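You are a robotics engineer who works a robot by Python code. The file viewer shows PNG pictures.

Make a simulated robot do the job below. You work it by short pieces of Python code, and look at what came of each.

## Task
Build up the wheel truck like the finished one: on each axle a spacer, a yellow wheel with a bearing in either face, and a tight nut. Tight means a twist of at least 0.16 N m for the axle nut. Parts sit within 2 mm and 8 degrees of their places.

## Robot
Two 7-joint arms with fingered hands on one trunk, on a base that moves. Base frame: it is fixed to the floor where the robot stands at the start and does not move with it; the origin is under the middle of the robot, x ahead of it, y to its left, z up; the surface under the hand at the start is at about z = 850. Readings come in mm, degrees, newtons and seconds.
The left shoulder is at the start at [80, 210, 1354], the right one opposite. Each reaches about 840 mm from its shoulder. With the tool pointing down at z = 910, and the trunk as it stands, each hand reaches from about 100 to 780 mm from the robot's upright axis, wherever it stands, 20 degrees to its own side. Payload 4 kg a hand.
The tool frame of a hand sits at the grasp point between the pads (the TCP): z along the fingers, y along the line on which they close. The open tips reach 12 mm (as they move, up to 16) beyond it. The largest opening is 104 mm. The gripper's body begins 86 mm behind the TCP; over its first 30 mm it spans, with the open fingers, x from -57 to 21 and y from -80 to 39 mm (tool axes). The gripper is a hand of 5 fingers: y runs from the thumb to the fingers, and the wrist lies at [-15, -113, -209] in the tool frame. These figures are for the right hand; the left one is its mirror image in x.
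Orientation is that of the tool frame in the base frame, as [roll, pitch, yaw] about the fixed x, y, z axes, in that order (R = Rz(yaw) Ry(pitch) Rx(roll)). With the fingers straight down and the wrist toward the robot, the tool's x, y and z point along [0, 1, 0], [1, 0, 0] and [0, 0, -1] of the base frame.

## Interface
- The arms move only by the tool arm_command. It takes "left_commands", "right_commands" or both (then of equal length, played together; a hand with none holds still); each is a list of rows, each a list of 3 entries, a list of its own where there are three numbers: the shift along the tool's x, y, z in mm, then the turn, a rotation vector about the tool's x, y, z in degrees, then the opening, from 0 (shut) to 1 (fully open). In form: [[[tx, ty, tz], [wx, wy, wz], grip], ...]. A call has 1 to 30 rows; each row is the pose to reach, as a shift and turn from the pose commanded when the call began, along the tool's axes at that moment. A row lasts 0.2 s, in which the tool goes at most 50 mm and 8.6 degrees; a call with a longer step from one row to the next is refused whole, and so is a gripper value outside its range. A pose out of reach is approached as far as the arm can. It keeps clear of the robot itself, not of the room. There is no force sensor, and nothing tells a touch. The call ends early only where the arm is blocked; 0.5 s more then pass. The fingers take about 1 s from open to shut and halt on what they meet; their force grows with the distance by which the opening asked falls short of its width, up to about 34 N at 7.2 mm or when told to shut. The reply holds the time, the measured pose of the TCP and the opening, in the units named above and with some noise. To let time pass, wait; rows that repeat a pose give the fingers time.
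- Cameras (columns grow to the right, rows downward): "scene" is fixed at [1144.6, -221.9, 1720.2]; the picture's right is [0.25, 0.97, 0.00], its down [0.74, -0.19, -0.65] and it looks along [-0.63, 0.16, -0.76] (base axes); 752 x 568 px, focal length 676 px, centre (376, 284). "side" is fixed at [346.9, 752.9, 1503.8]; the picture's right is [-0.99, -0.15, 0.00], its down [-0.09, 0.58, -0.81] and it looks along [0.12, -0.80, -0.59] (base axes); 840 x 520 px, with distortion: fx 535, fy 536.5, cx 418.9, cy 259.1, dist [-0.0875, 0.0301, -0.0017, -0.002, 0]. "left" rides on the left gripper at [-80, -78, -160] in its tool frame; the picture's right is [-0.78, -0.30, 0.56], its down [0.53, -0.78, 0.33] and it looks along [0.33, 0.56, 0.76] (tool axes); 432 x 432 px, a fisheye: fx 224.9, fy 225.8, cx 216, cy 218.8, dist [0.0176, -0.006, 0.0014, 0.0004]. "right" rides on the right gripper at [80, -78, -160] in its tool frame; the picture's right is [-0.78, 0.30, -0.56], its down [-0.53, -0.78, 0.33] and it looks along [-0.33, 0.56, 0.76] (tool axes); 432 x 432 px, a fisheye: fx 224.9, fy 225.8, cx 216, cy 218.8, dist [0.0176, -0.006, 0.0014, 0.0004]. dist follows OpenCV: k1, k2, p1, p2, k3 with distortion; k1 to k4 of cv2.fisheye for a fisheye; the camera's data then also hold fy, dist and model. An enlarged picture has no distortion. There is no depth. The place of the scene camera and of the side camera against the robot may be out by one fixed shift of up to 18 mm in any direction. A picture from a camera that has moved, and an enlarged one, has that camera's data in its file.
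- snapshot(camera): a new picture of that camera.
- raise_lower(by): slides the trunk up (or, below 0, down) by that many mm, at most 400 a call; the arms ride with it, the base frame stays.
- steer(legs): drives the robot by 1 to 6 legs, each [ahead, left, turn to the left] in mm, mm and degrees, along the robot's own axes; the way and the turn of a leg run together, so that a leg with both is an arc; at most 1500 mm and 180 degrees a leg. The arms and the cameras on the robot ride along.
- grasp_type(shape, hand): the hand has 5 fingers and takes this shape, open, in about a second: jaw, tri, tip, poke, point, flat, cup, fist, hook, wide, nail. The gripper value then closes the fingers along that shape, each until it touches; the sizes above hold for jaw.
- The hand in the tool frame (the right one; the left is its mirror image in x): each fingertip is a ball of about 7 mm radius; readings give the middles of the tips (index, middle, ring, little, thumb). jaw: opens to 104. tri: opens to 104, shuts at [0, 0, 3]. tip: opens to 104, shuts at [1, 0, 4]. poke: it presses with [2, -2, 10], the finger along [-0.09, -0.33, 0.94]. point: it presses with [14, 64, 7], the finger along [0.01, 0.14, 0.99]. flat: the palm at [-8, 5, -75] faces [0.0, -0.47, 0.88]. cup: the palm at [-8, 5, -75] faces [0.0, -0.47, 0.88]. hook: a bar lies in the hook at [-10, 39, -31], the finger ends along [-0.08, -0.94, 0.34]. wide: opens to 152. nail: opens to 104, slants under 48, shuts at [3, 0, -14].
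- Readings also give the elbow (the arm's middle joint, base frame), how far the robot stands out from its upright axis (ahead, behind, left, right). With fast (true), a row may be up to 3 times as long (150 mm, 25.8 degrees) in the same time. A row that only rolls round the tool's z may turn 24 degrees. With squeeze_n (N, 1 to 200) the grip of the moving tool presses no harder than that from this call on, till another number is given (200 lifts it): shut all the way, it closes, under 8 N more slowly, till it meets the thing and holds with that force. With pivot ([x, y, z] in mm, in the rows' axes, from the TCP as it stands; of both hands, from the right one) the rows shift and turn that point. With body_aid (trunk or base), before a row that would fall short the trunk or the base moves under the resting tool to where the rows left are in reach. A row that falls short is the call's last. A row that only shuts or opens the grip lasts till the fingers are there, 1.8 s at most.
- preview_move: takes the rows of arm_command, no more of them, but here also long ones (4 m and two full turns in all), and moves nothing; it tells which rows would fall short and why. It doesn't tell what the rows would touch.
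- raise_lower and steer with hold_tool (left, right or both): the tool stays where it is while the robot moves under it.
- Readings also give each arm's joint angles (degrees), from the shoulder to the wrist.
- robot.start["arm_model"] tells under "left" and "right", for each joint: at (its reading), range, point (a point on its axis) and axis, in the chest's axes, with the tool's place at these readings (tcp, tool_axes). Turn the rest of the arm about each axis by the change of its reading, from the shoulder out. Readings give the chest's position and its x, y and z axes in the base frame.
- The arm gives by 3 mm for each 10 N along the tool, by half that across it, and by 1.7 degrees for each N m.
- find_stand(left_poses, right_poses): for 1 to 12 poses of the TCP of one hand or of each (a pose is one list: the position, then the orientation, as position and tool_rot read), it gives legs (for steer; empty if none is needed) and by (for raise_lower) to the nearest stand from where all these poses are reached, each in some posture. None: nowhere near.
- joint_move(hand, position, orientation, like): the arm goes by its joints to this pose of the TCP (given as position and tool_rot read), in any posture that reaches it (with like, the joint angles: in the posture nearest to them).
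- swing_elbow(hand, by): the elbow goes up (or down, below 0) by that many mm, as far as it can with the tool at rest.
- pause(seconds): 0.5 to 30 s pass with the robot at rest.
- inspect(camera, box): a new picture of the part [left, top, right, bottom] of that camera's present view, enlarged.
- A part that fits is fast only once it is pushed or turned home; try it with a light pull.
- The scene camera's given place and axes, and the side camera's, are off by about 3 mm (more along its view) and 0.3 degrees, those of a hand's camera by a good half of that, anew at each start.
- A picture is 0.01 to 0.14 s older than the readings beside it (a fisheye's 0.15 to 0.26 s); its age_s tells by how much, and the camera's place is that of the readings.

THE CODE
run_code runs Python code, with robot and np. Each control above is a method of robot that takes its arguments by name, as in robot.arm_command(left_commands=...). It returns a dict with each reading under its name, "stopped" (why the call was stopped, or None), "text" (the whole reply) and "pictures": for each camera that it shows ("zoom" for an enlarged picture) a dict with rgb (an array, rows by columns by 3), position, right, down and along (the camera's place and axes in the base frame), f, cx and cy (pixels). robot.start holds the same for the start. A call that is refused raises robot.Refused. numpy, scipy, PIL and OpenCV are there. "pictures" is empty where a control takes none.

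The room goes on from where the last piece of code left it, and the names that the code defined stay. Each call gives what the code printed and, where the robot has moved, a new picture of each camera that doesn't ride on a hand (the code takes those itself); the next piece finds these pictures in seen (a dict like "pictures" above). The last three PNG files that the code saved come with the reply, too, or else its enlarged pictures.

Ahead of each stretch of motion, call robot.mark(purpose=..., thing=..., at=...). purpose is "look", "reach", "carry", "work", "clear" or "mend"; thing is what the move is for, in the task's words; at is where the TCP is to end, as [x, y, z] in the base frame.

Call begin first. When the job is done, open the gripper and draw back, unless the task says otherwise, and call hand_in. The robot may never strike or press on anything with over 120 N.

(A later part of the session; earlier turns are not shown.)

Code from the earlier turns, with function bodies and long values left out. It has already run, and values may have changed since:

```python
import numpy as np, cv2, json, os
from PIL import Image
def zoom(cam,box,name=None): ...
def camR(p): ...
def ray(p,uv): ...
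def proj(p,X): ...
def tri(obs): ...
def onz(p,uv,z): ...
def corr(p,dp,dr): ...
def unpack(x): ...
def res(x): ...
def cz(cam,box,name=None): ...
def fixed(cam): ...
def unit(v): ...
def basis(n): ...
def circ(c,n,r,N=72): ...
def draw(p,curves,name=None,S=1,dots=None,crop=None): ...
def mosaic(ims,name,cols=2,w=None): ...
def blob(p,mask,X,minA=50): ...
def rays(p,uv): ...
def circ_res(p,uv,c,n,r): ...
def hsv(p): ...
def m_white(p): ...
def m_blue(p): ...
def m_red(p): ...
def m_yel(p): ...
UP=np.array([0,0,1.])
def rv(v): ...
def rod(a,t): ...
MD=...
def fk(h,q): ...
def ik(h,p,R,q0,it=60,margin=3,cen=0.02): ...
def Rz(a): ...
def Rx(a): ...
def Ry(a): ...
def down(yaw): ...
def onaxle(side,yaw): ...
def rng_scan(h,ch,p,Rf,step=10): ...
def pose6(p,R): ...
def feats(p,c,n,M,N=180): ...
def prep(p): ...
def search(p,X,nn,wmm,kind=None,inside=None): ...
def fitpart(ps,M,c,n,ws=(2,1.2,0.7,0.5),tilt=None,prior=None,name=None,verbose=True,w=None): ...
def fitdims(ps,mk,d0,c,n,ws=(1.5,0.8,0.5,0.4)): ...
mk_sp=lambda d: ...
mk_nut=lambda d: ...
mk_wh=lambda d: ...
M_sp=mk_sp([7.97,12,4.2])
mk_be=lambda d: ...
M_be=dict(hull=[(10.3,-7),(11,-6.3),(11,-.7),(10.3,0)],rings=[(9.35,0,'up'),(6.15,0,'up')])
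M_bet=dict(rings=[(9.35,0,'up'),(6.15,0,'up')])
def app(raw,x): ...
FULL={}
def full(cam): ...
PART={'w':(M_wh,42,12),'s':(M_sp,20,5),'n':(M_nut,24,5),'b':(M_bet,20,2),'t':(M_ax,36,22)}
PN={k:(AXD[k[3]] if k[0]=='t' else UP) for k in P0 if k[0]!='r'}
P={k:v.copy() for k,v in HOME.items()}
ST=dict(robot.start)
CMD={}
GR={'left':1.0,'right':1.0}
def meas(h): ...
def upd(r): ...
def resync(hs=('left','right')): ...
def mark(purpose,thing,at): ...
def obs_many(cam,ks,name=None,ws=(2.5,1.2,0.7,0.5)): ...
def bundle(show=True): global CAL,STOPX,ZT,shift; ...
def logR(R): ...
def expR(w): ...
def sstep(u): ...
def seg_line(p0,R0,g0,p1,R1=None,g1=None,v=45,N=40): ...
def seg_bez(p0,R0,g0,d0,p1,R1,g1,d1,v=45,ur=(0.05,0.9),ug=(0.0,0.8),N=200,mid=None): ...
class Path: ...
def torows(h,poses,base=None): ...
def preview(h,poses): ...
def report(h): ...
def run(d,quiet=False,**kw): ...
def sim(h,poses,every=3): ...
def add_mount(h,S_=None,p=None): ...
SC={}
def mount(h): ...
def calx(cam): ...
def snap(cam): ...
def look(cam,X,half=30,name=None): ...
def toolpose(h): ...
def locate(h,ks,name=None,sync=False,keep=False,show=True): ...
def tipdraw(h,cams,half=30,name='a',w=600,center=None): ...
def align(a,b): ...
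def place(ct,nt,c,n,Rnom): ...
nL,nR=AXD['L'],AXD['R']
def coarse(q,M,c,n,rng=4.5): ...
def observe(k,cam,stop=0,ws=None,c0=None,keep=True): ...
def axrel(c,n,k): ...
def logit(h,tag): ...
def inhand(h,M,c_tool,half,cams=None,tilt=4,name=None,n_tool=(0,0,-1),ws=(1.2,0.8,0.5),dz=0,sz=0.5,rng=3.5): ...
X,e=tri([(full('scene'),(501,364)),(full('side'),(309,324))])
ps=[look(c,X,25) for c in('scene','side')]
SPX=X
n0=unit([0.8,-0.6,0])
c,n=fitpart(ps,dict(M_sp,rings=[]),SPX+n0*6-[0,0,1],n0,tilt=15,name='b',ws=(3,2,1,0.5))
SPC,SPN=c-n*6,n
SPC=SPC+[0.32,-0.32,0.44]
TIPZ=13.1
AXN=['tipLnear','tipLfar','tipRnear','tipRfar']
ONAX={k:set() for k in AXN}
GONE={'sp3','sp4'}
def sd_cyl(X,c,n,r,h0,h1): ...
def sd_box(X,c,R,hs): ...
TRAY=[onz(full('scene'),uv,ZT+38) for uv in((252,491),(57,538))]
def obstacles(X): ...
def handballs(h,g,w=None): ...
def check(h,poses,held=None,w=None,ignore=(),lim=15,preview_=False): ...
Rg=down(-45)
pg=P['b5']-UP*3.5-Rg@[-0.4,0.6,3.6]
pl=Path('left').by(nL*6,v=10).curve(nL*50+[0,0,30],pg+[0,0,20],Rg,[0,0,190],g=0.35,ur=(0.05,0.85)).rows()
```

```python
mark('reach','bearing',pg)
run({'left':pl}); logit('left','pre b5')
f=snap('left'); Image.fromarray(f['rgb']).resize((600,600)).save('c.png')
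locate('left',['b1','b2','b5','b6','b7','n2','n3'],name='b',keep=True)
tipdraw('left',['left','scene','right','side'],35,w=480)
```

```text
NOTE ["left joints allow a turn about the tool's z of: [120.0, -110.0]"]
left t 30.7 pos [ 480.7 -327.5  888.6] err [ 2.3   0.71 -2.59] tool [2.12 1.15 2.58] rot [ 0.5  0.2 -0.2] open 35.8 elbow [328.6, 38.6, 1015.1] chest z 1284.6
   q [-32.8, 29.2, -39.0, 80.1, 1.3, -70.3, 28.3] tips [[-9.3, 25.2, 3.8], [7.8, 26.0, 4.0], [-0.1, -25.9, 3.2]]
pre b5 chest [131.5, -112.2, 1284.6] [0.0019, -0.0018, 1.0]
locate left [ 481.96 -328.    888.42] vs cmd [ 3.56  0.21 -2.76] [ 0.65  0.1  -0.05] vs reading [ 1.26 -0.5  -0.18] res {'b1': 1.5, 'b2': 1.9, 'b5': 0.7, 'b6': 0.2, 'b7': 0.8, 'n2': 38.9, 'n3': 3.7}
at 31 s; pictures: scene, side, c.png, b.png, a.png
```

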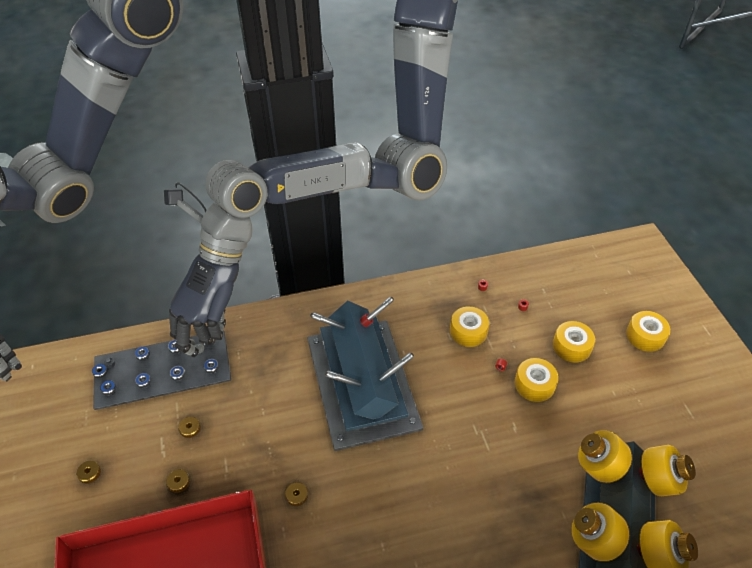

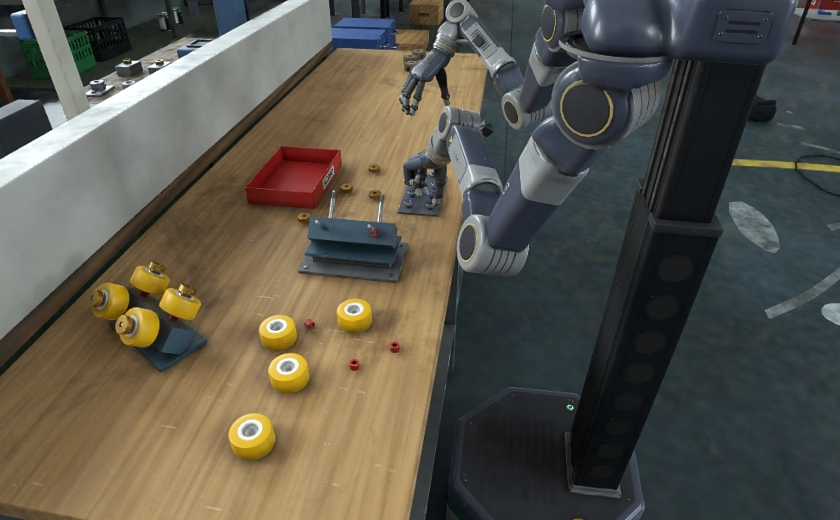

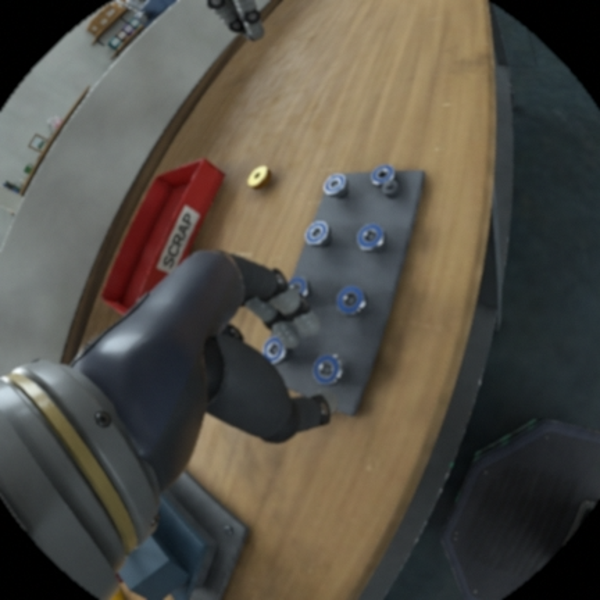

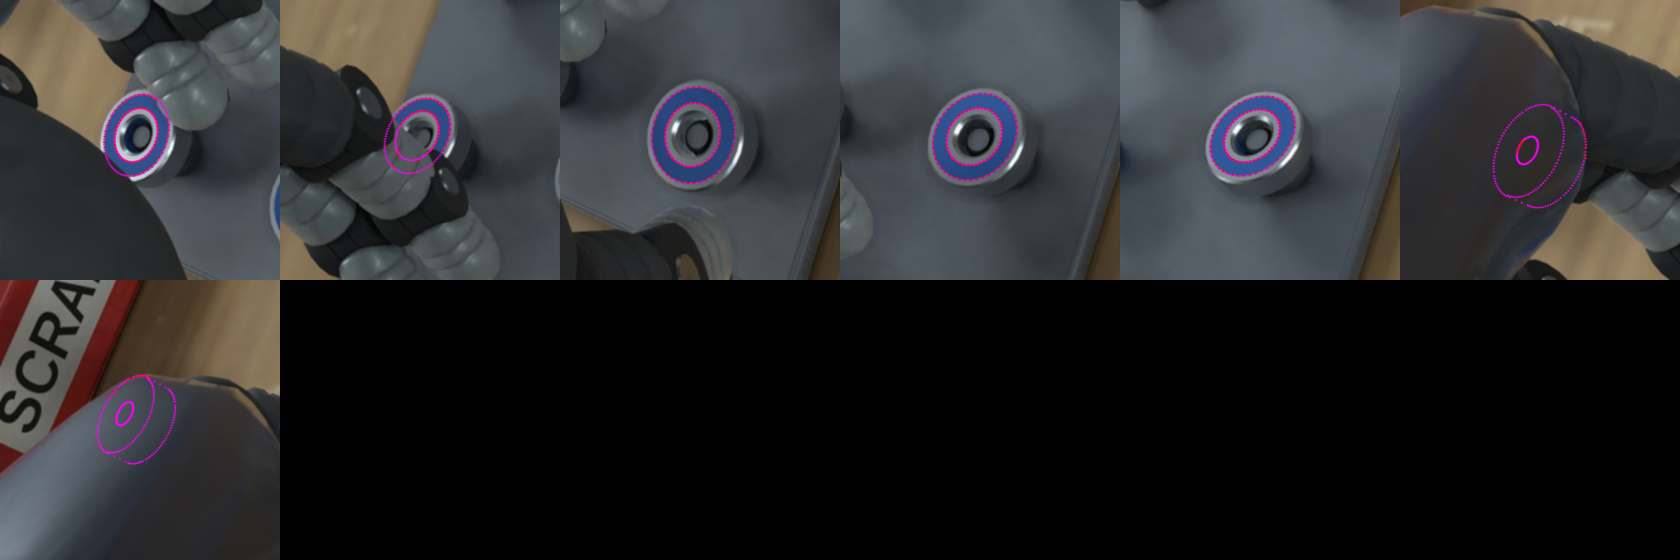

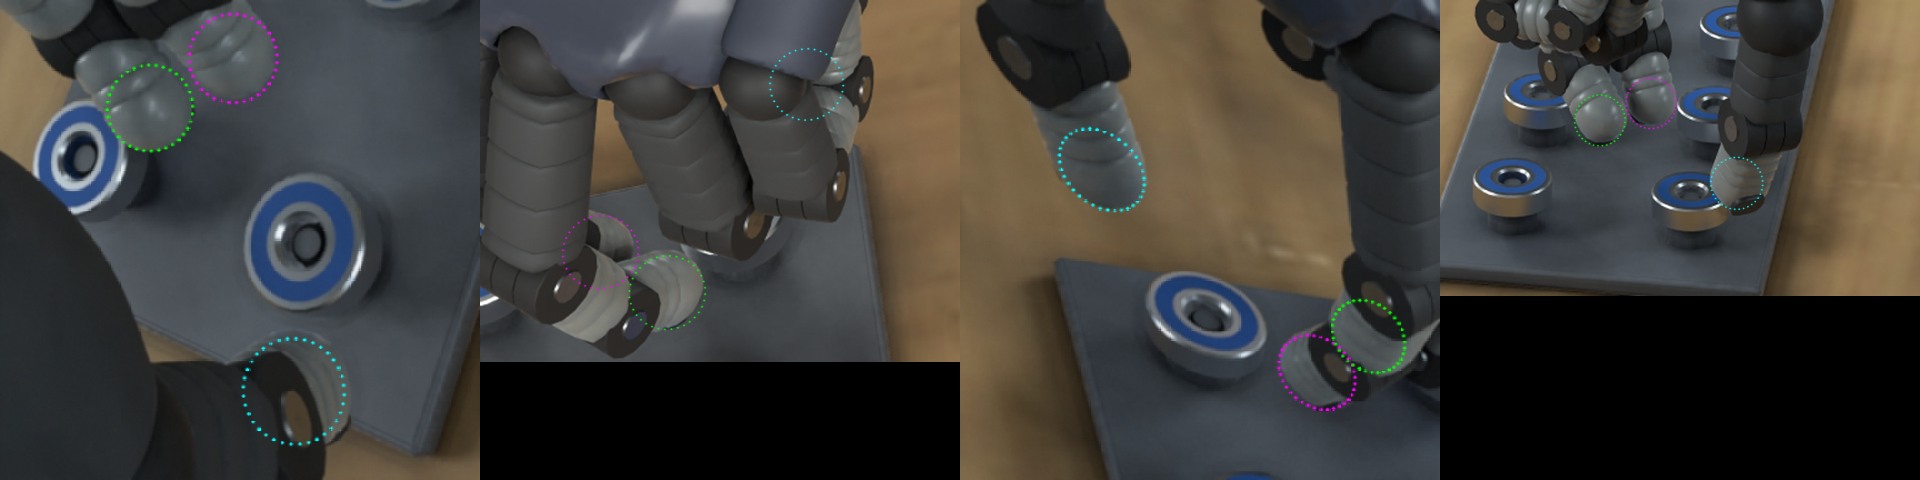

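```python
def visible(h,X,rad=12):
    o=full(h)['position']; X=np.array(X,float); d=X-o; L=np.linalg.norm(d); d/=L
    if d@camR(full(h))[2]<np.cos(np.radians(50)): return False
    for hh in('left','right'):
        p,R=CMD[hh]; B=handballs(hh,GR[hh],ST[hh+'_opening']); B=B[:-1] if hh==h else B; Y=p+B[:,:3]@R.T
        t=np.clip((Y-o)@d,0,L); dist=np.linalg.norm(o+np.outer(t,d)-Y,axis=1)
        if ((dist<B[:,3]*0.9+rad*t/L*0.6)&(t>1)&(t<L-3)).any(): return False
    S=o+np.outer(np.linspace(20,L-rad*2-8,60),d)
    return all(v.min()>2 for k,v in obstacles(S).items() if k!='table')
def autolm(h,n=6,skip=()):
    o=full(h)['position']; c=[]
    for k in P:
        if k in GONE or k in skip: continue
        if k[0]=='t' and (ONAX[k]-{'sp'} or unit(o-P[k])@PN[k]<0.3): continue
        if visible(h,P[k],{'w':24,'t':6}.get(k[0],12)): c.append((np.linalg.norm(P[k]-o)*{'n':1.5,'t':1.2}.get(k[0],1),k))
    return [k for _,k in sorted(c)[:n]]
def loc(h,skip=(),n=6,**kw):
    SC.pop(h,None); FULL.pop(h,None); return locate(h,autolm(h,n,skip),**kw)
loc('left',sync=True)
mark('reach','bearing',pg)
run({'left':Path('left').curve([0,0,-3],pg,Rg,[0,0,7],v=8).rows()}); logit('left','at b5')
p,R=loc('left',keep=True)
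print('bearing middle in tool',R.T@(P['b5']-UP*3.5-p))
```

```text
locate left [ 481.63 -327.94  888.73] vs cmd [ 3.23  0.27 -2.46] [ 0.5   0.3  -0.19] vs reading [ 0.93 -0.44  0.13] res {'b5': 0.2, 'b6': 0.2, 'b7': 0.0, 'b3': 0.1, 'b8': 0.5, 'b4': 0.2}
NOTE ["left joints allow a turn about the tool's z of: [120.0, -110.0]"]
left t 31.6 pos [ 478.3 -328.5  871.5] err [-0.1  -0.29  0.31] tool [-0.28  0.14 -0.31] rot [-0.3 -0.4  0.2] open 35.8 elbow [322.7, 48.8, 1010.1] chest z 1284.8
   q [-31.4, 27.5, -41.1, 78.8, 0.8, -66.3, 29.2] tips [[-9.3, 25.2, 3.8], [7.8, 26.0, 4.0], [-0.1, -25.9, 3.2]]
at b5 chest [131.6, -112.2, 1284.8] [0.0019, -0.0018, 1.0]
locate left [ 479.05 -328.66  872.01] vs cmd [ 0.65 -0.45  0.83] [-0.26 -0.34  0.14] vs reading [ 0.75 -0.16  0.51] res {'b5': 0.8, 'b6': 0.5, 'b7': 0.2, 'b1': 0.3, 'b3': 0.4, 'b8': 1.1}
bearing middle in tool [-0.52 -0.2   4.43]
at 32 s; pictures: scene, side, 446_zoom.png, 447_zoom.png, 448_zoom.png
```

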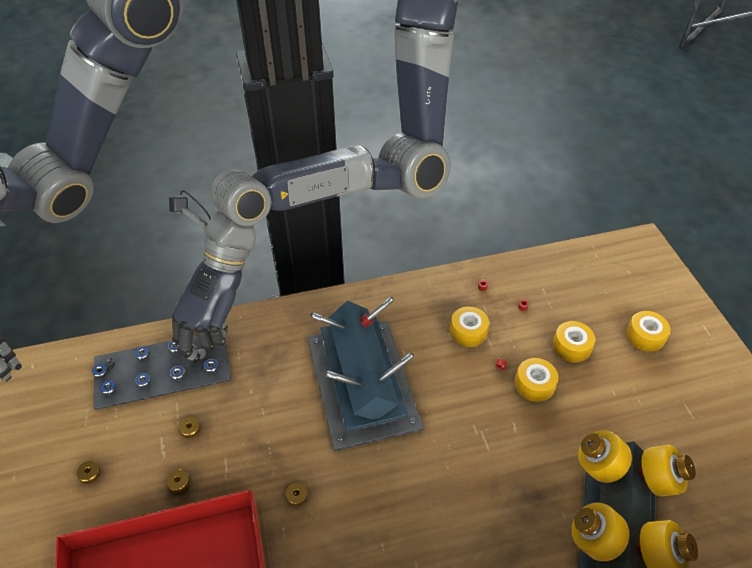

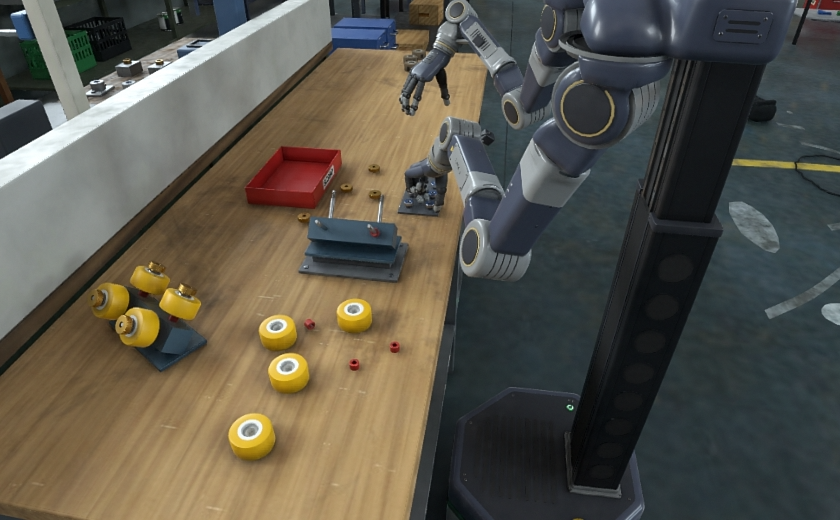

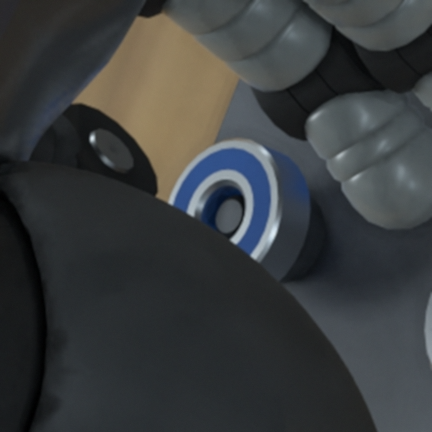

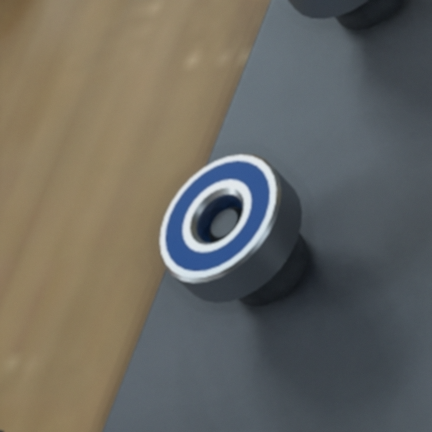

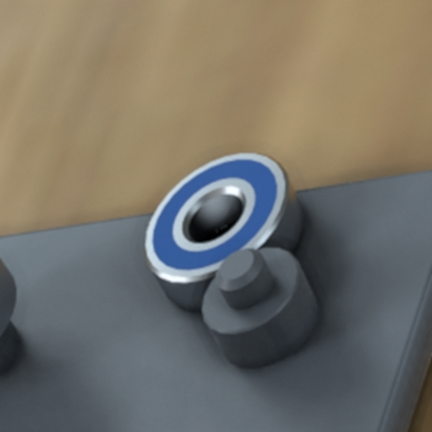

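```python
def blank(): Image.fromarray(np.zeros((8,8,3),np.uint8)).save('z.png')
p1=pg-[0,0,1.3]
run({'left':[(p1,Rg,0.30),(p1,Rg,0.0),(p1,Rg,0.0)]},squeeze_n=8); logit('left','grip b5')
GONE.add('b5')
p,R=loc('left',keep=True)
loc('right')
ct,nt=inhand('left',M_be,R.T@(P['b5']-p),22,name='a',dz=3,cams=['left','right','side'])
print('moved by',fitpart.c-P['b5'])
```

```text
NOTE ["left joints allow a turn about the tool's z of: [120.0, -110.0]"]
left t 33.3 pos [ 478.1 -327.9  870.7] err [-0.3   0.31  0.81] tool [-0.   -0.43 -0.82] rot [-0.3 -0.4  0.2] open 15.8 elbow [319.6, 44.6, 1012.2] chest z 1284.8
   q [-31.3, 27.3, -41.1, 78.9, 0.7, -66.2, 29.1] tips [[-9.3, 15.6, 4.3], [9.5, 16.1, 4.6], [0.5, -14.7, 3.2]]
grip b5 chest [131.5, -112.1, 1284.8] [0.0018, -0.0018, 1.0]
locate left [ 478.28 -328.11  870.3 ] vs cmd [-0.12  0.1   0.42] [-0.29 -0.37  0.15] vs reading [ 0.18 -0.21 -0.4 ] res {'b6': 0.1, 'b7': 0.4, 'b1': 0.5, 'b3': 0.2, 'b8': 0.3, 'b4': 0.1}
locate right [ 519.01 -601.06 1000.17] vs cmd [-0.27 -0.37 -0.3 ] [-0.06 -0.02  0.05] vs reading [ 0.21 -0.36 -1.13] res {'b8': 0.3, 'b4': 0.5, 'b7': 0.3, 'b3': 0.3, 'b6': 0.4, 'b2': 0.3}
fit [ 478.87 -328.7   871.52] [0.008, -0.02, 1.0] n [270, 247, 217] med 0.104 sig [0.04 0.03 0.04 0.38 0.29]
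in hand [ 0.01  0.88 -1.15] [-0.015, 0.025, -1.0] tilt 1.7
moved by [0.33 0.21 0.43]
at 33 s; pictures: scene, side, a.png
```

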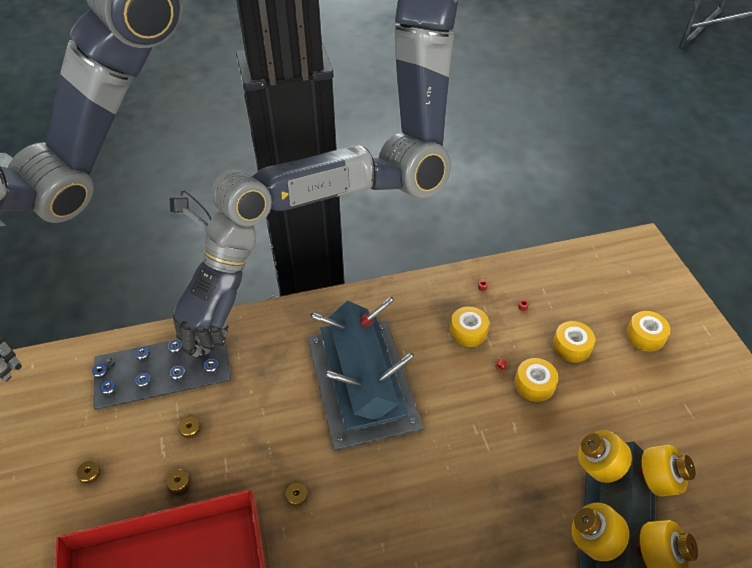

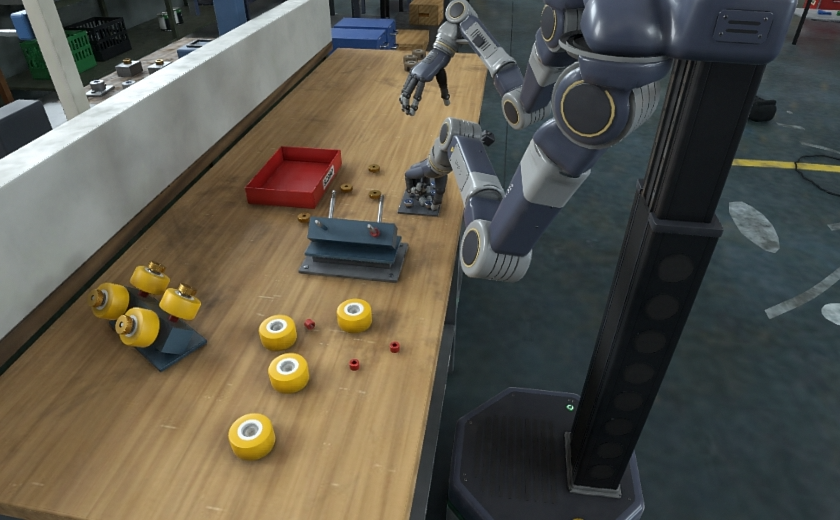

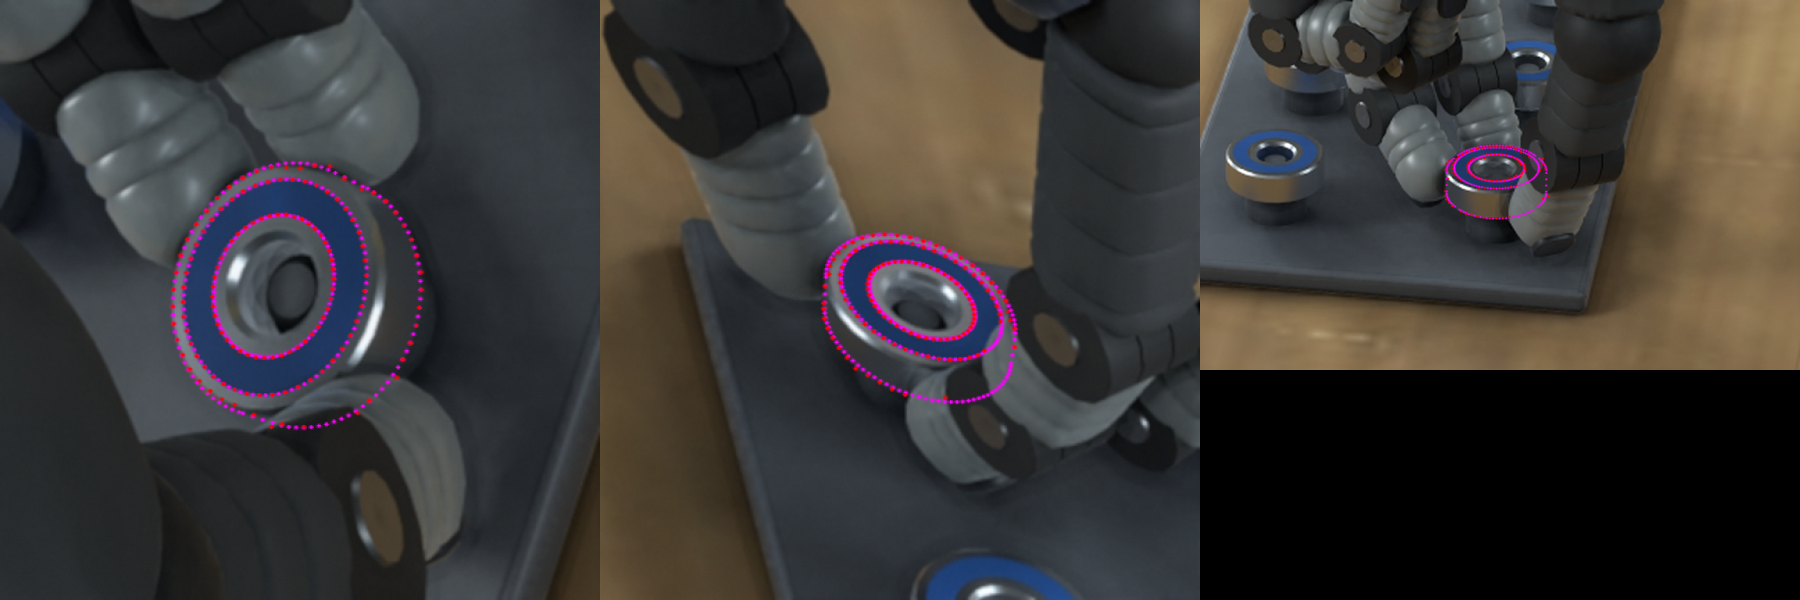

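```python
print([onz(full('scene'),uv,ZT+75).round(0) for uv in((604,456),(665,470),(600,532),(664,548))])
wk='w2'
pp,Rp=place(ct,nt,P[wk]+UP*(TIPZ-ct[2]+7),UP,down(-20))
pl=Path('left').by([0,0,10],v=6).curve([0,0,190],pp+UP*14,Rp,[0,-10,130],v=38).line(pp,v=7).rows(acc=9)
check('left',pl,held=(ct,nt,11,7),w=22,ignore=('b1','b2','b6'))
print(np.array([p for p,_,_ in pl]).round(0)[::2])
```

```text
[array([833., 146., 925.]), array([869., 211., 925.]), array([920.,  97., 925.]), array([955., 160., 925.])]
left 23 rows; ik err 0.0 joint use 0.82 end q [ 35.  23. -27.  86.  28. -72. -26.] elbow [ 288.  163. 1003.] | near (mm,row,ball): {'table': (9.8, 0, 1), 'model': (-20.1, 22, 14), 'w2': (7.1, 22, 0)}
[[ 478. -328.  876.]
 [ 479. -327.  895.]
 [ 487. -309.  942.]
 [ 510. -255.  985.]
 [ 538. -189. 1008.]
 [ 567. -122. 1017.]
 [ 596.  -53. 1016.]
 [ 625.   15. 1005.]
 [ 652.   80.  982.]
 [ 670.  125.  943.]
 [ 673.  134.  915.]
 [ 673.  134.  902.]]
at 33 s; pictures: none, as the robot has not moved
```

```python
_ob0=obstacles
def obstacles(X):
    o=_ob0(X); o['model']=sd_box(X,np.array([894,153,ZT+50]),Rz(-29.5),[90,75,50]); return o
check('left',pl,held=(ct,nt,11,7),w=22,ignore=('b1','b2','b6'))
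mark('carry','bearing',pp-[0,0,6])
run({'left':pl}); logit('left','over w2')
p,R=loc('left',keep=True,skip=['w2'],name='b')
ct,nt=inhand('left',M_be,ct,22,name='a',dz=3,cams=['left','scene','side'],n_tool=nt)
print('rel seat',fitpart.c-P[wk],R@nt)
```

```text
left 23 rows; ik err 0.0 joint use 0.82 end q [ 35.  23. -27.  86.  28. -72. -26.] elbow [ 288.  163. 1003.] | near (mm,row,ball): {'table': (9.8, 0, 1), 'w2': (7.1, 22, 0)}
NOTE ["left joints allow a turn about the tool's z of: [140.0, -190.0]"]
left t 38.2 pos [672.2 132.9 900.9] err [-0.76 -0.84 -1.17] tool [-1.04 -0.45  1.17] rot [-0.09  0.07  0.19] open 14.2 elbow [288.4, 139.6, 998.3] chest z 1286.0
   q [23.7, 21.1, -12.2, 86.8, 24.8, -74.4, -30.7] tips [[-9.3, 14.3, 3.8], [9.2, 14.7, 4.6], [0.5, -14.7, 3.2]]
over w2 chest [131.8, -111.3, 1286.0] [0.0021, -0.0008, 1.0]
locate left [672.13 134.03 903.28] vs cmd [-0.82  0.29  1.21] [-0.08  0.15  0.16] vs reading [-0.07  1.13  2.38] res {'w1': 0.7, 'w3': 1.4, 'w4': 0.3}
fit [674.22 133.44 904.07] [0.012, -0.001, 1.0] n [265, 92, 102] med 0.088 sig [0.05 0.04 0.08 0.45 0.54]
in hand [ 0.15  2.18 -0.73] [-0.01, 0.037, -0.999] tilt 2.2
rel seat [ 0.45 -0.03 22.08] [ 0.01 -0.    1.  ]
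at 38 s; pictures: scene, side, b.png, a.png
```

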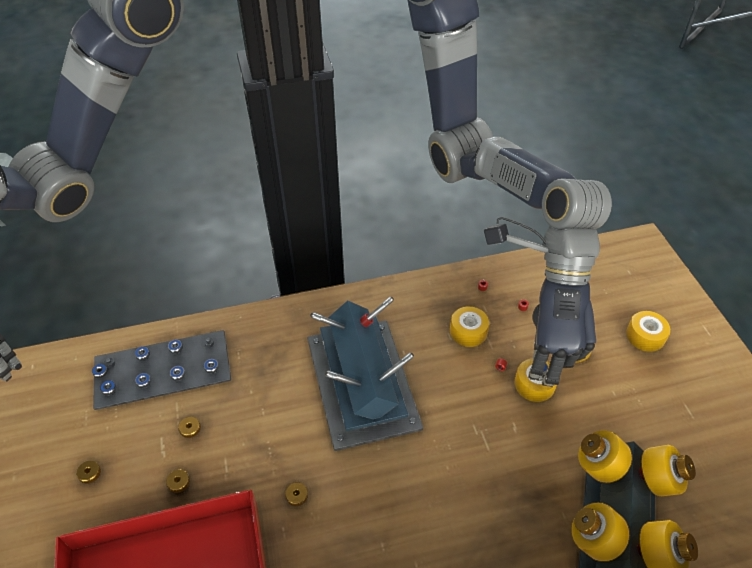

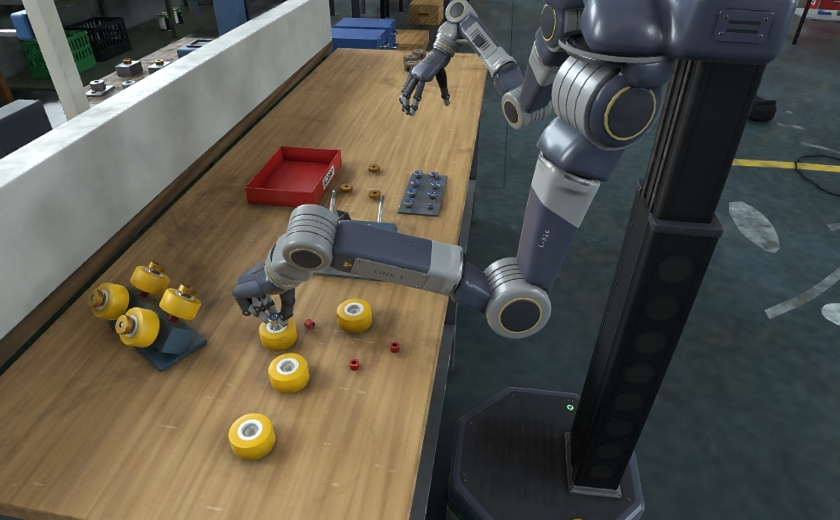

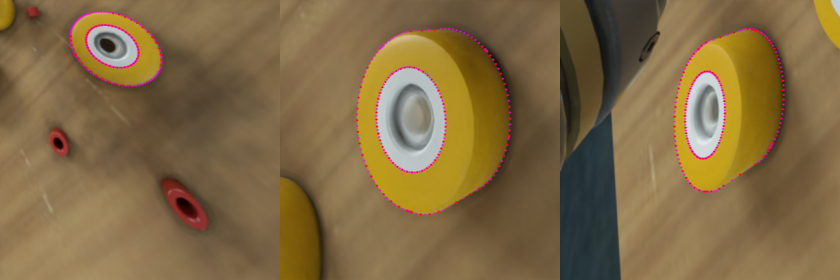

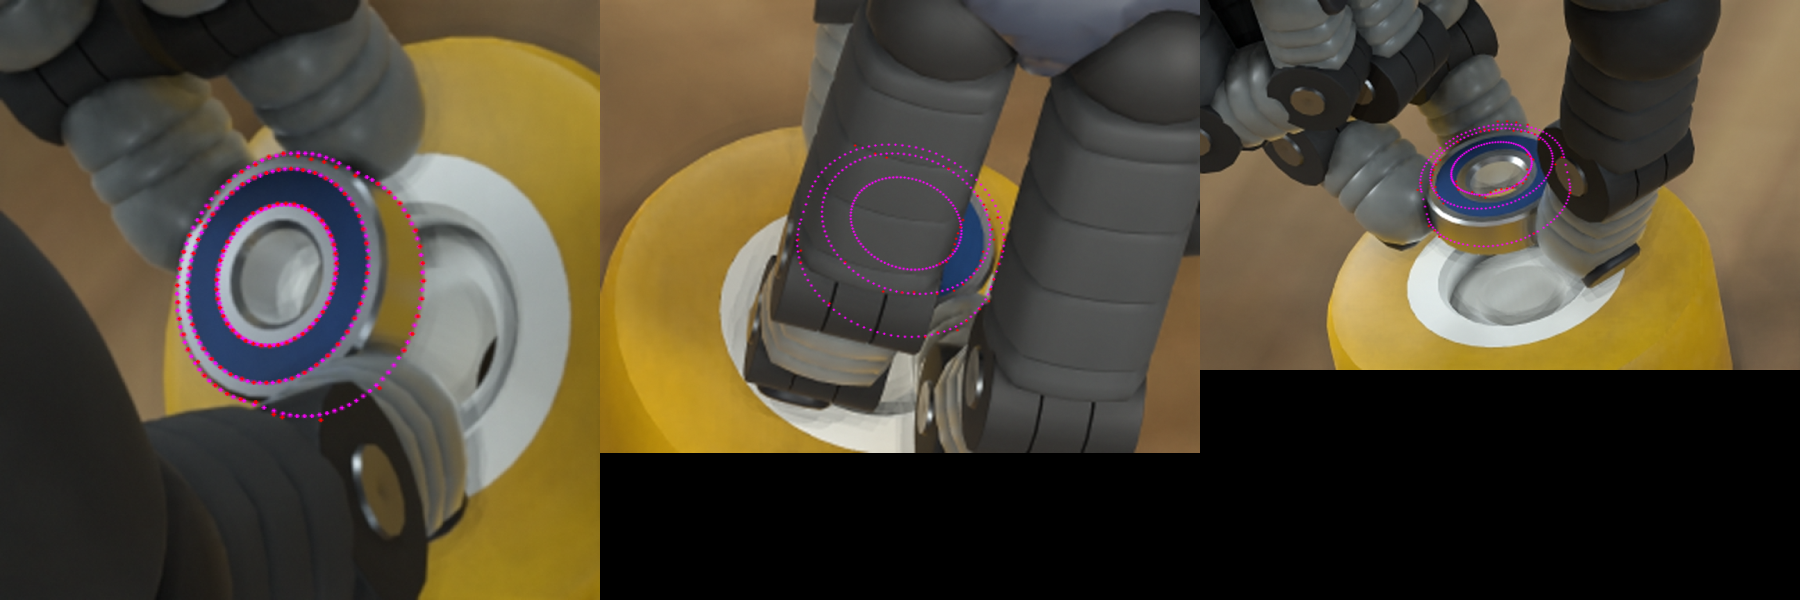

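```python
def single(cam,M,c0,n0,half,dz=0,rng=3.5,tilt=None):
    q=look(cam,c0-n0*dz,half)
    if q is None: return None
    c1=coarse(q,M,c0,n0,rng); d=unit(c1-q['position'])
    c,n=fitpart([q],M,c1,n0,ws=(0.7,0.5,0.4),verbose=False,tilt=tilt,prior=lambda c:np.r_[((c-c1)@d)/0.3,(c-c1)/20])
    return q,c,n,fitpart.ims[0]
def multi(cams,M,c0,n0,half,dz=0,name=None,rng=3.5,tilt=None,plane=None):
    S=[s for s in(single(c,M,c0,n0,half,dz,rng,tilt) for c in cams) if s]
    A=np.zeros((3,3));b=np.zeros(3)
    for q,c,n,_ in S:
        d=unit(c-q['position']); W=(np.eye(3)-np.outer(d,d))/0.1**2; A+=W; b+=W@c
    W=np.outer(n0,n0)/(plane or 3)**2; A+=W; b+=W@c0
    X=np.linalg.solve(A,b)
    print('multi',X,'miss',{q['cam']:round(float(np.linalg.norm(np.cross(X-c,unit(c-q['position'])))),2) for q,c,n,_ in S},'n',[np.round(s[2],3).tolist() for s in S] if tilt else '')
    if name: mosaic([s[3] for s in S],name,cols=len(S),w=min(700,1800//len(S)))
    return X,S[0][2]
p,R=locate('left',['w2','w1','w3','w4'],name='b')
X,n=multi(['left','side'],M_be,p+R@ct,R@nt,22,3,'a',tilt=3)
print('rel seat',X-P[wk],'in tool',R.T@(X-p),R.T@n)
print(snap('left')['raw']['position'],snap('left')['age_s'])
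```

```text
locate left [672.13 133.99 903.24] vs cmd [-0.82  0.24  1.17] [-0.06  0.16  0.16] vs reading [-0.07  1.09  2.34] res {'w2': 0.9, 'w1': 0.4, 'w3': 2.0, 'w4': 0.1}
multi [674.08 133.6  903.08] miss {'left': 0.65, 'side': 0.65} n [[0.01, 0.006, 1.0], [0.008, 0.009, 1.0]]
rel seat [ 0.31  0.13 21.1 ] in tool [0.31 1.95 0.2 ] [-0.    0.03 -1.  ]
[ 569.4   88.  1059.2] 0.207
at 38 s; pictures: b.png, a.png
```

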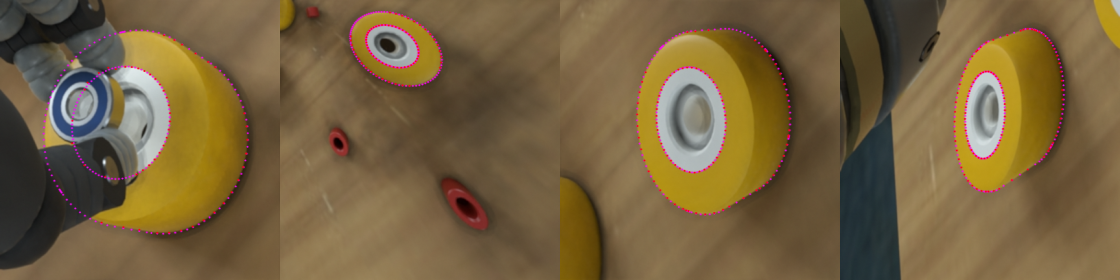

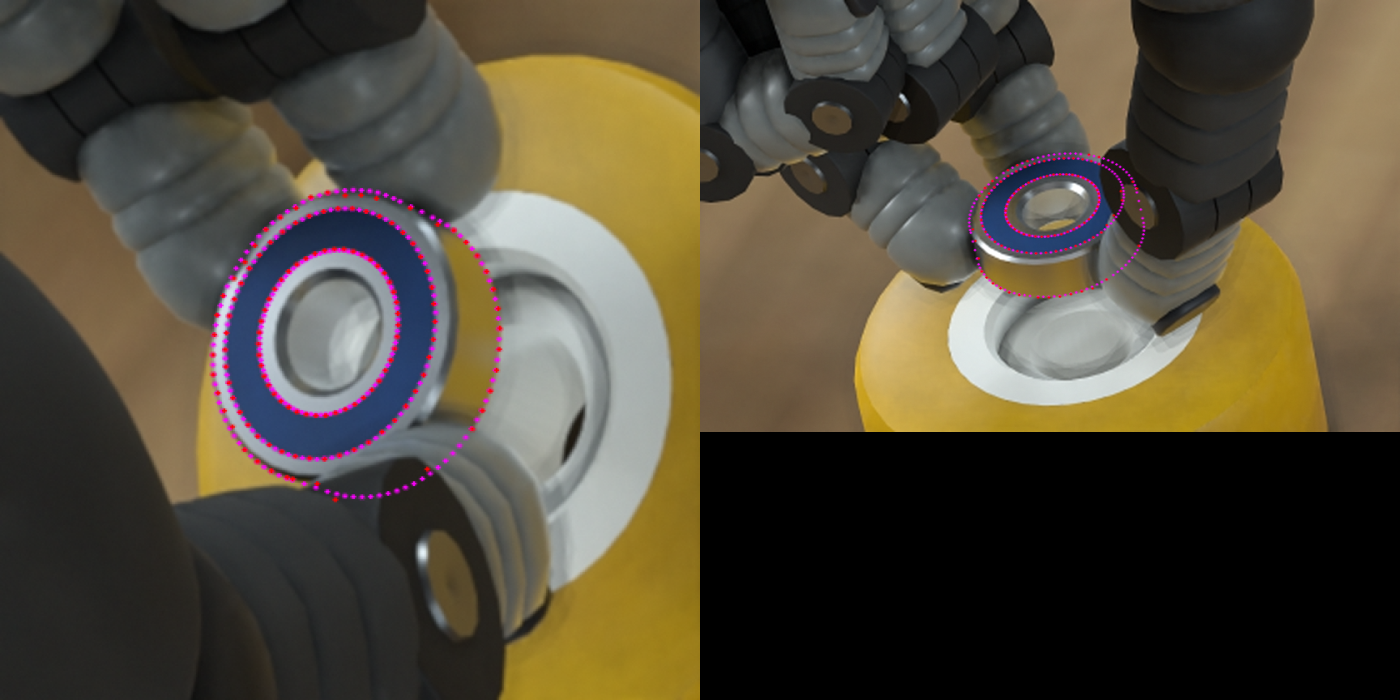

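```python
def settle(ps,k=2): return list(ps)+[ps[-1]]*k
p1=CMD['left'][0]+[-0.3,0,-6.0]
run({'left':settle(Path('left').line(p1,v=4).rows())}); logit('left','at w2')
p,R=locate('left',['w2','w1','w3','w4'])
X,n=multi(['left','side'],M_be,p+R@ct,R@nt,22,3,'a',tilt=3)
print('rel seat',X-P[wk],'in tool',R.T@(X-p),R.T@n)
```

```text
NOTE ["left joints allow a turn about the tool's z of: [140.0, -190.0]"]
left t 39.5 pos [672.1 133.4 895.3] err [-0.56 -0.34 -0.77] tool [-0.5  -0.42  0.77] rot [-0.08 -0.43  0.18] open 15.5 elbow [285.2, 140.7, 995.5] chest z 1286.1
   q [23.7, 20.8, -12.1, 86.1, 25.2, -73.7, -31.1] tips [[-9.1, 13.8, 2.6], [9.2, 14.7, 4.6], [0.5, -14.7, 3.2]]
at w2 chest [131.8, -111.4, 1286.1] [0.0021, -0.0009, 1.0]
locate left [672.35 132.55 893.89] vs cmd [-0.31 -1.19 -2.18] [-0.04 -0.33  0.17] vs reading [ 0.25 -0.85 -1.41] res {'w2': 0.3, 'w1': 0.2, 'w3': 0.4, 'w4': 0.2}
multi [673.6  132.31 895.6 ] miss {'left': 0.05, 'side': 0.05} n [[0.002, 0.046, 0.999], [0.003, 0.063, 0.998]]
rel seat [-0.16 -1.17 13.61] in tool [ 0.17  1.31 -1.68] [ 0.02  0.01 -1.  ]
at 39 s; pictures: scene, side, a.png
```

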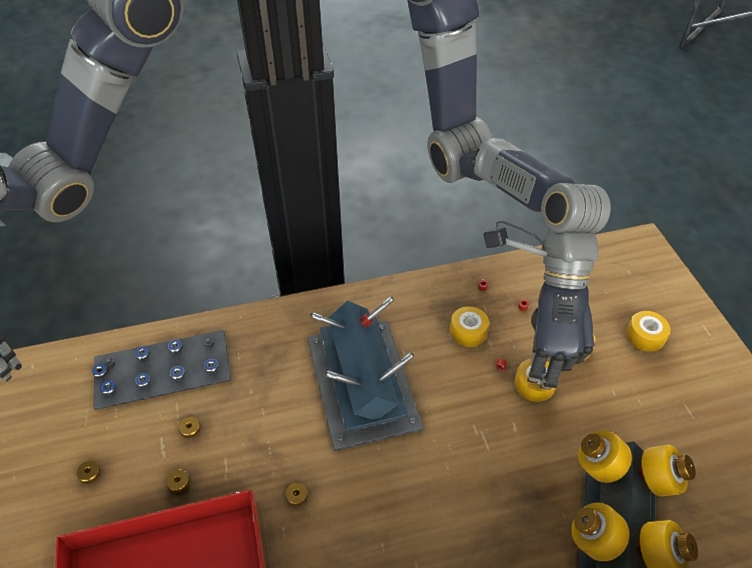

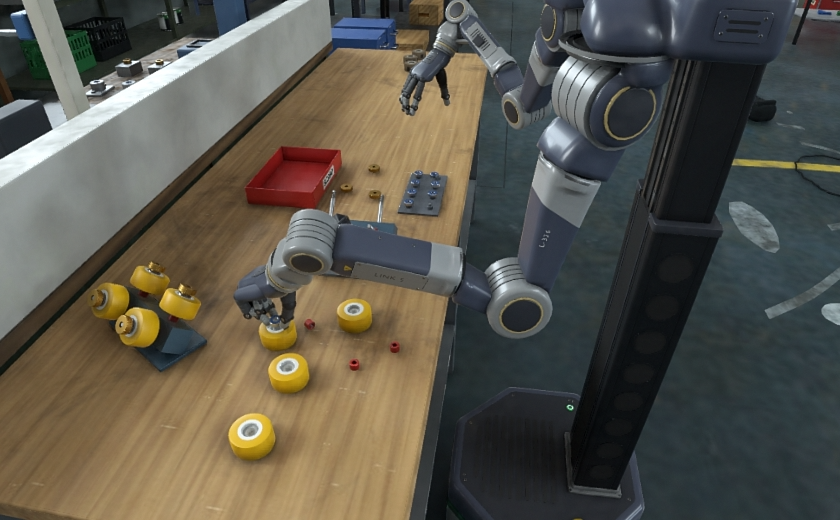

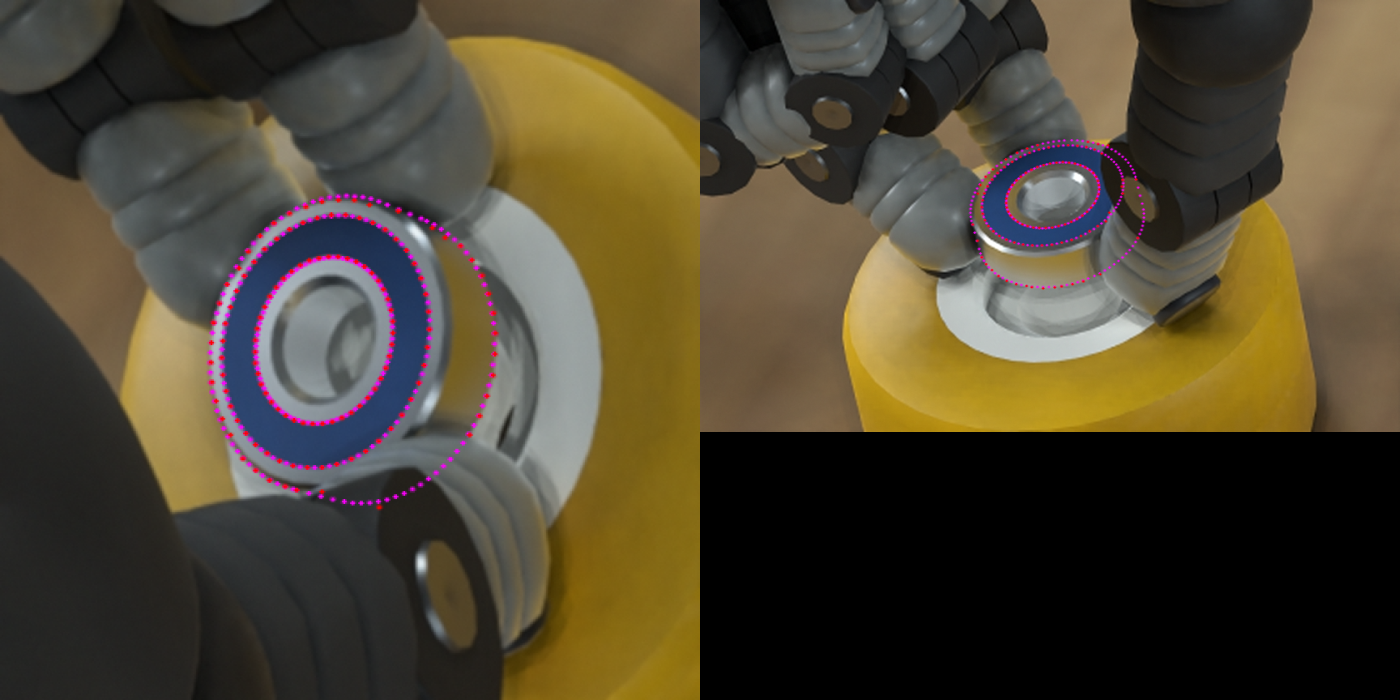

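```python
p1=CMD['left'][0]+[0.15,1.35,0.7]
run({'left':[(p1,CMD['left'][1],0.0)]*3}); logit('left','at w2b')
p,R=locate('left',['w2','w1','w3','w4'])
X,n=multi(['left','side'],M_be,p+R@[0.17,1.31,-1.5],R@nt,22,3,'a',tilt=3)
print('rel seat',X-P[wk],'middle',X-n*3.5-P[wk],'in tool',R.T@(X-p),R.T@n)
```

```text
NOTE ["left joints allow a turn about the tool's z of: [130.0, -190.0]"]
left t 40.1 pos [671.5 134.9 895.1] err [-1.31 -0.19 -1.67] tool [-0.6  -1.2   1.65] rot [ 0.02 -0.33  0.28] open 15.5 elbow [287.6, 139.8, 997.5] chest z 1286.0
   q [23.9, 21.0, -12.0, 85.9, 25.3, -73.8, -31.3] tips [[-9.1, 13.8, 2.6], [9.2, 14.7, 4.6], [0.5, -14.7, 3.2]]
at w2b chest [131.9, -111.2, 1286.0] [0.0022, -0.0007, 1.0]
locate left [671.83 134.69 894.33] vs cmd [-0.98 -0.41 -2.43] [-0.05 -0.35  0.17] vs reading [ 0.33 -0.21 -0.77] res {'w2': 0.2, 'w1': 0.6, 'w3': 1.9, 'w4': 0.4}
multi [673.3  134.58 895.7 ] miss {'left': 0.05, 'side': 0.05} n [[0.01, 0.066, 0.998], [0.005, 0.07, 0.998]]
rel seat [-0.46  1.1  13.71] middle [-0.5   0.87 10.22] in tool [ 0.38  1.46 -1.34] [ 0.04  0.01 -1.  ]
at 40 s; pictures: scene, side, a.png
```

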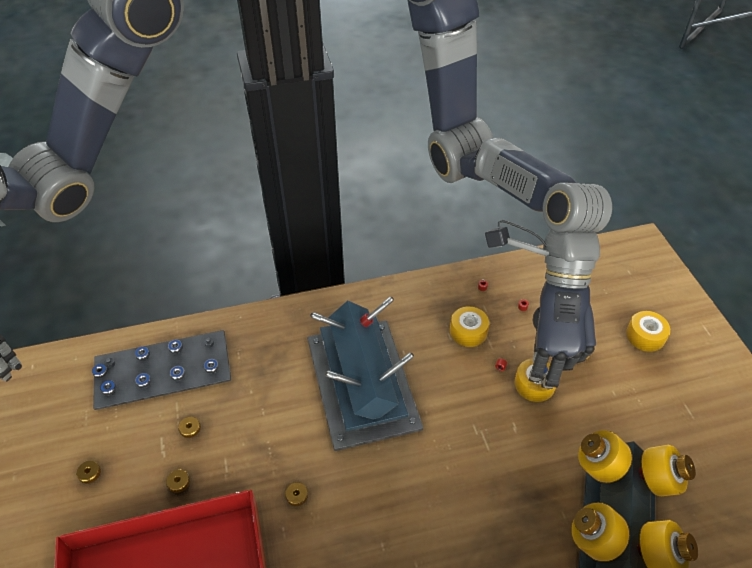

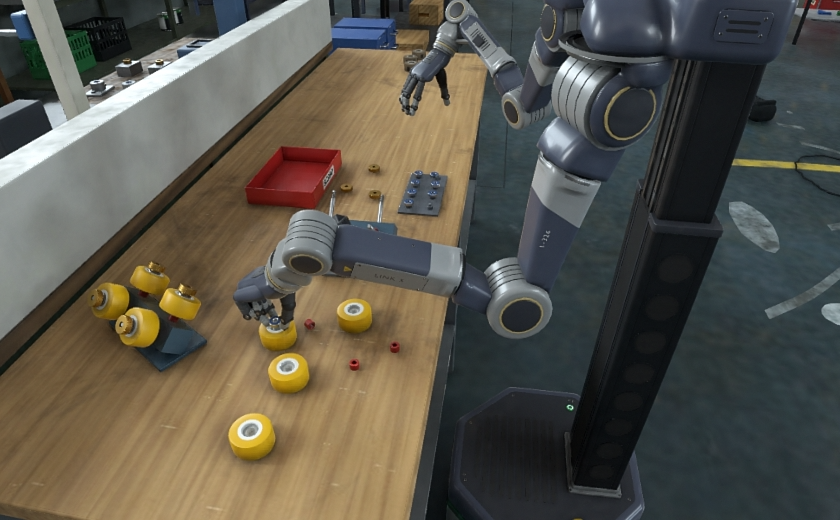

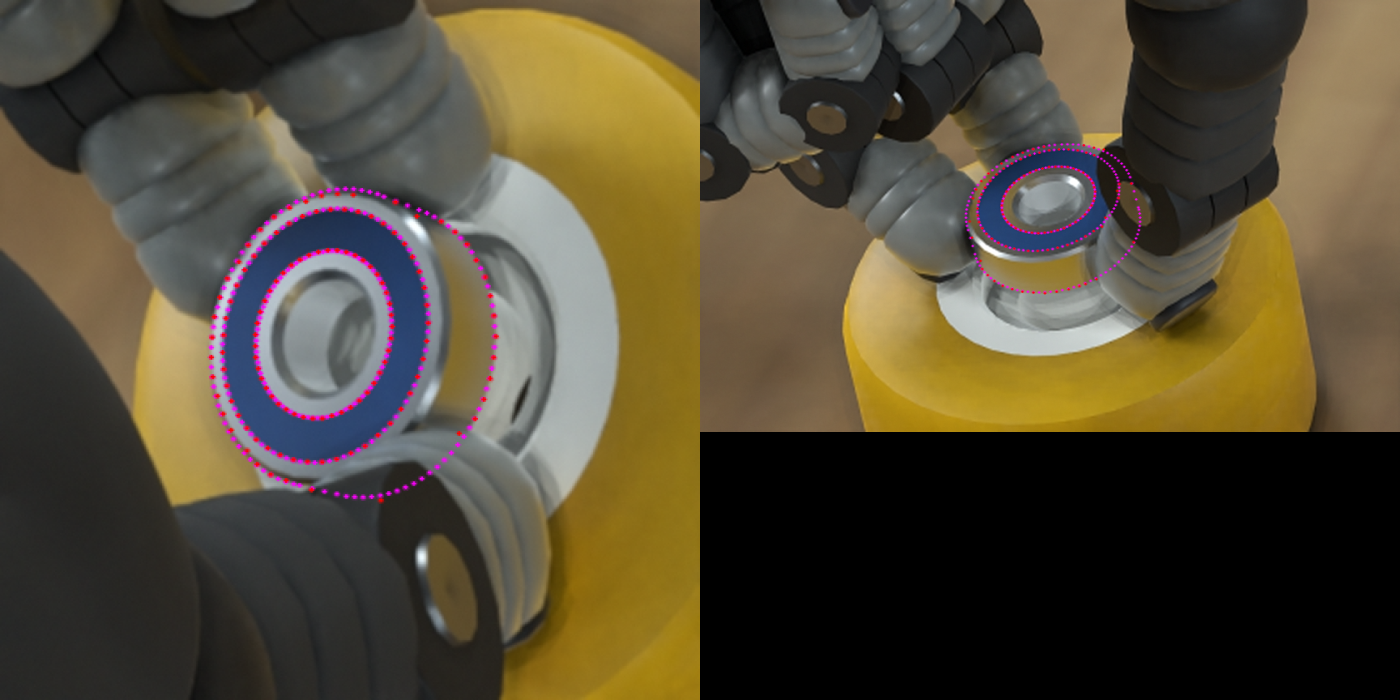

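```python
p1,R1=CMD['left']
run({'left':[(p1,R1,0.27),(p1,R1,0.27)]}); logit('left','released')
p,R=locate('left',['w2','w1','w3','w4'])
X,n=multi(['left','side'],M_bet,P[wk]+UP*5,UP,24,2,'a',tilt=6)
print('rel seat',X-P[wk],n)
```

```text
NOTE ["left joints allow a turn about the tool's z of: [130.0, -190.0]"]
left t 41.7 pos [671.5 134.7 895.3] err [-1.31 -0.39 -1.47] tool [-0.79 -1.12  1.46] rot [ 0.02 -0.33  0.28] open 26.4 elbow [287.6, 139.8, 997.5] chest z 1286.0
   q [23.9, 21.0, -12.0, 86.0, 25.3, -73.8, -31.3] tips [[-8.6, 21.2, 4.5], [8.2, 21.4, 4.3], [0.7, -21.4, 3.0]]
released chest [131.8, -111.3, 1286.0] [0.0021, -0.0008, 1.0]
locate left [671.96 134.7  894.5 ] vs cmd [-0.85 -0.39 -2.27] [-0.07 -0.33  0.18] vs reading [ 0.46  0.   -0.8 ] res {'w2': 0.2, 'w1': 0.5, 'w3': 1.3, 'w4': 0.3}
multi [673.6  133.67 884.11] miss {'left': 0.05, 'side': 0.05} n [[0.022, 0.007, 1.0], [0.001, -0.001, 1.0]]
rel seat [-0.16  0.19  2.12] [0.02 0.01 1.  ]
at 42 s; pictures: scene, side, a.png
```

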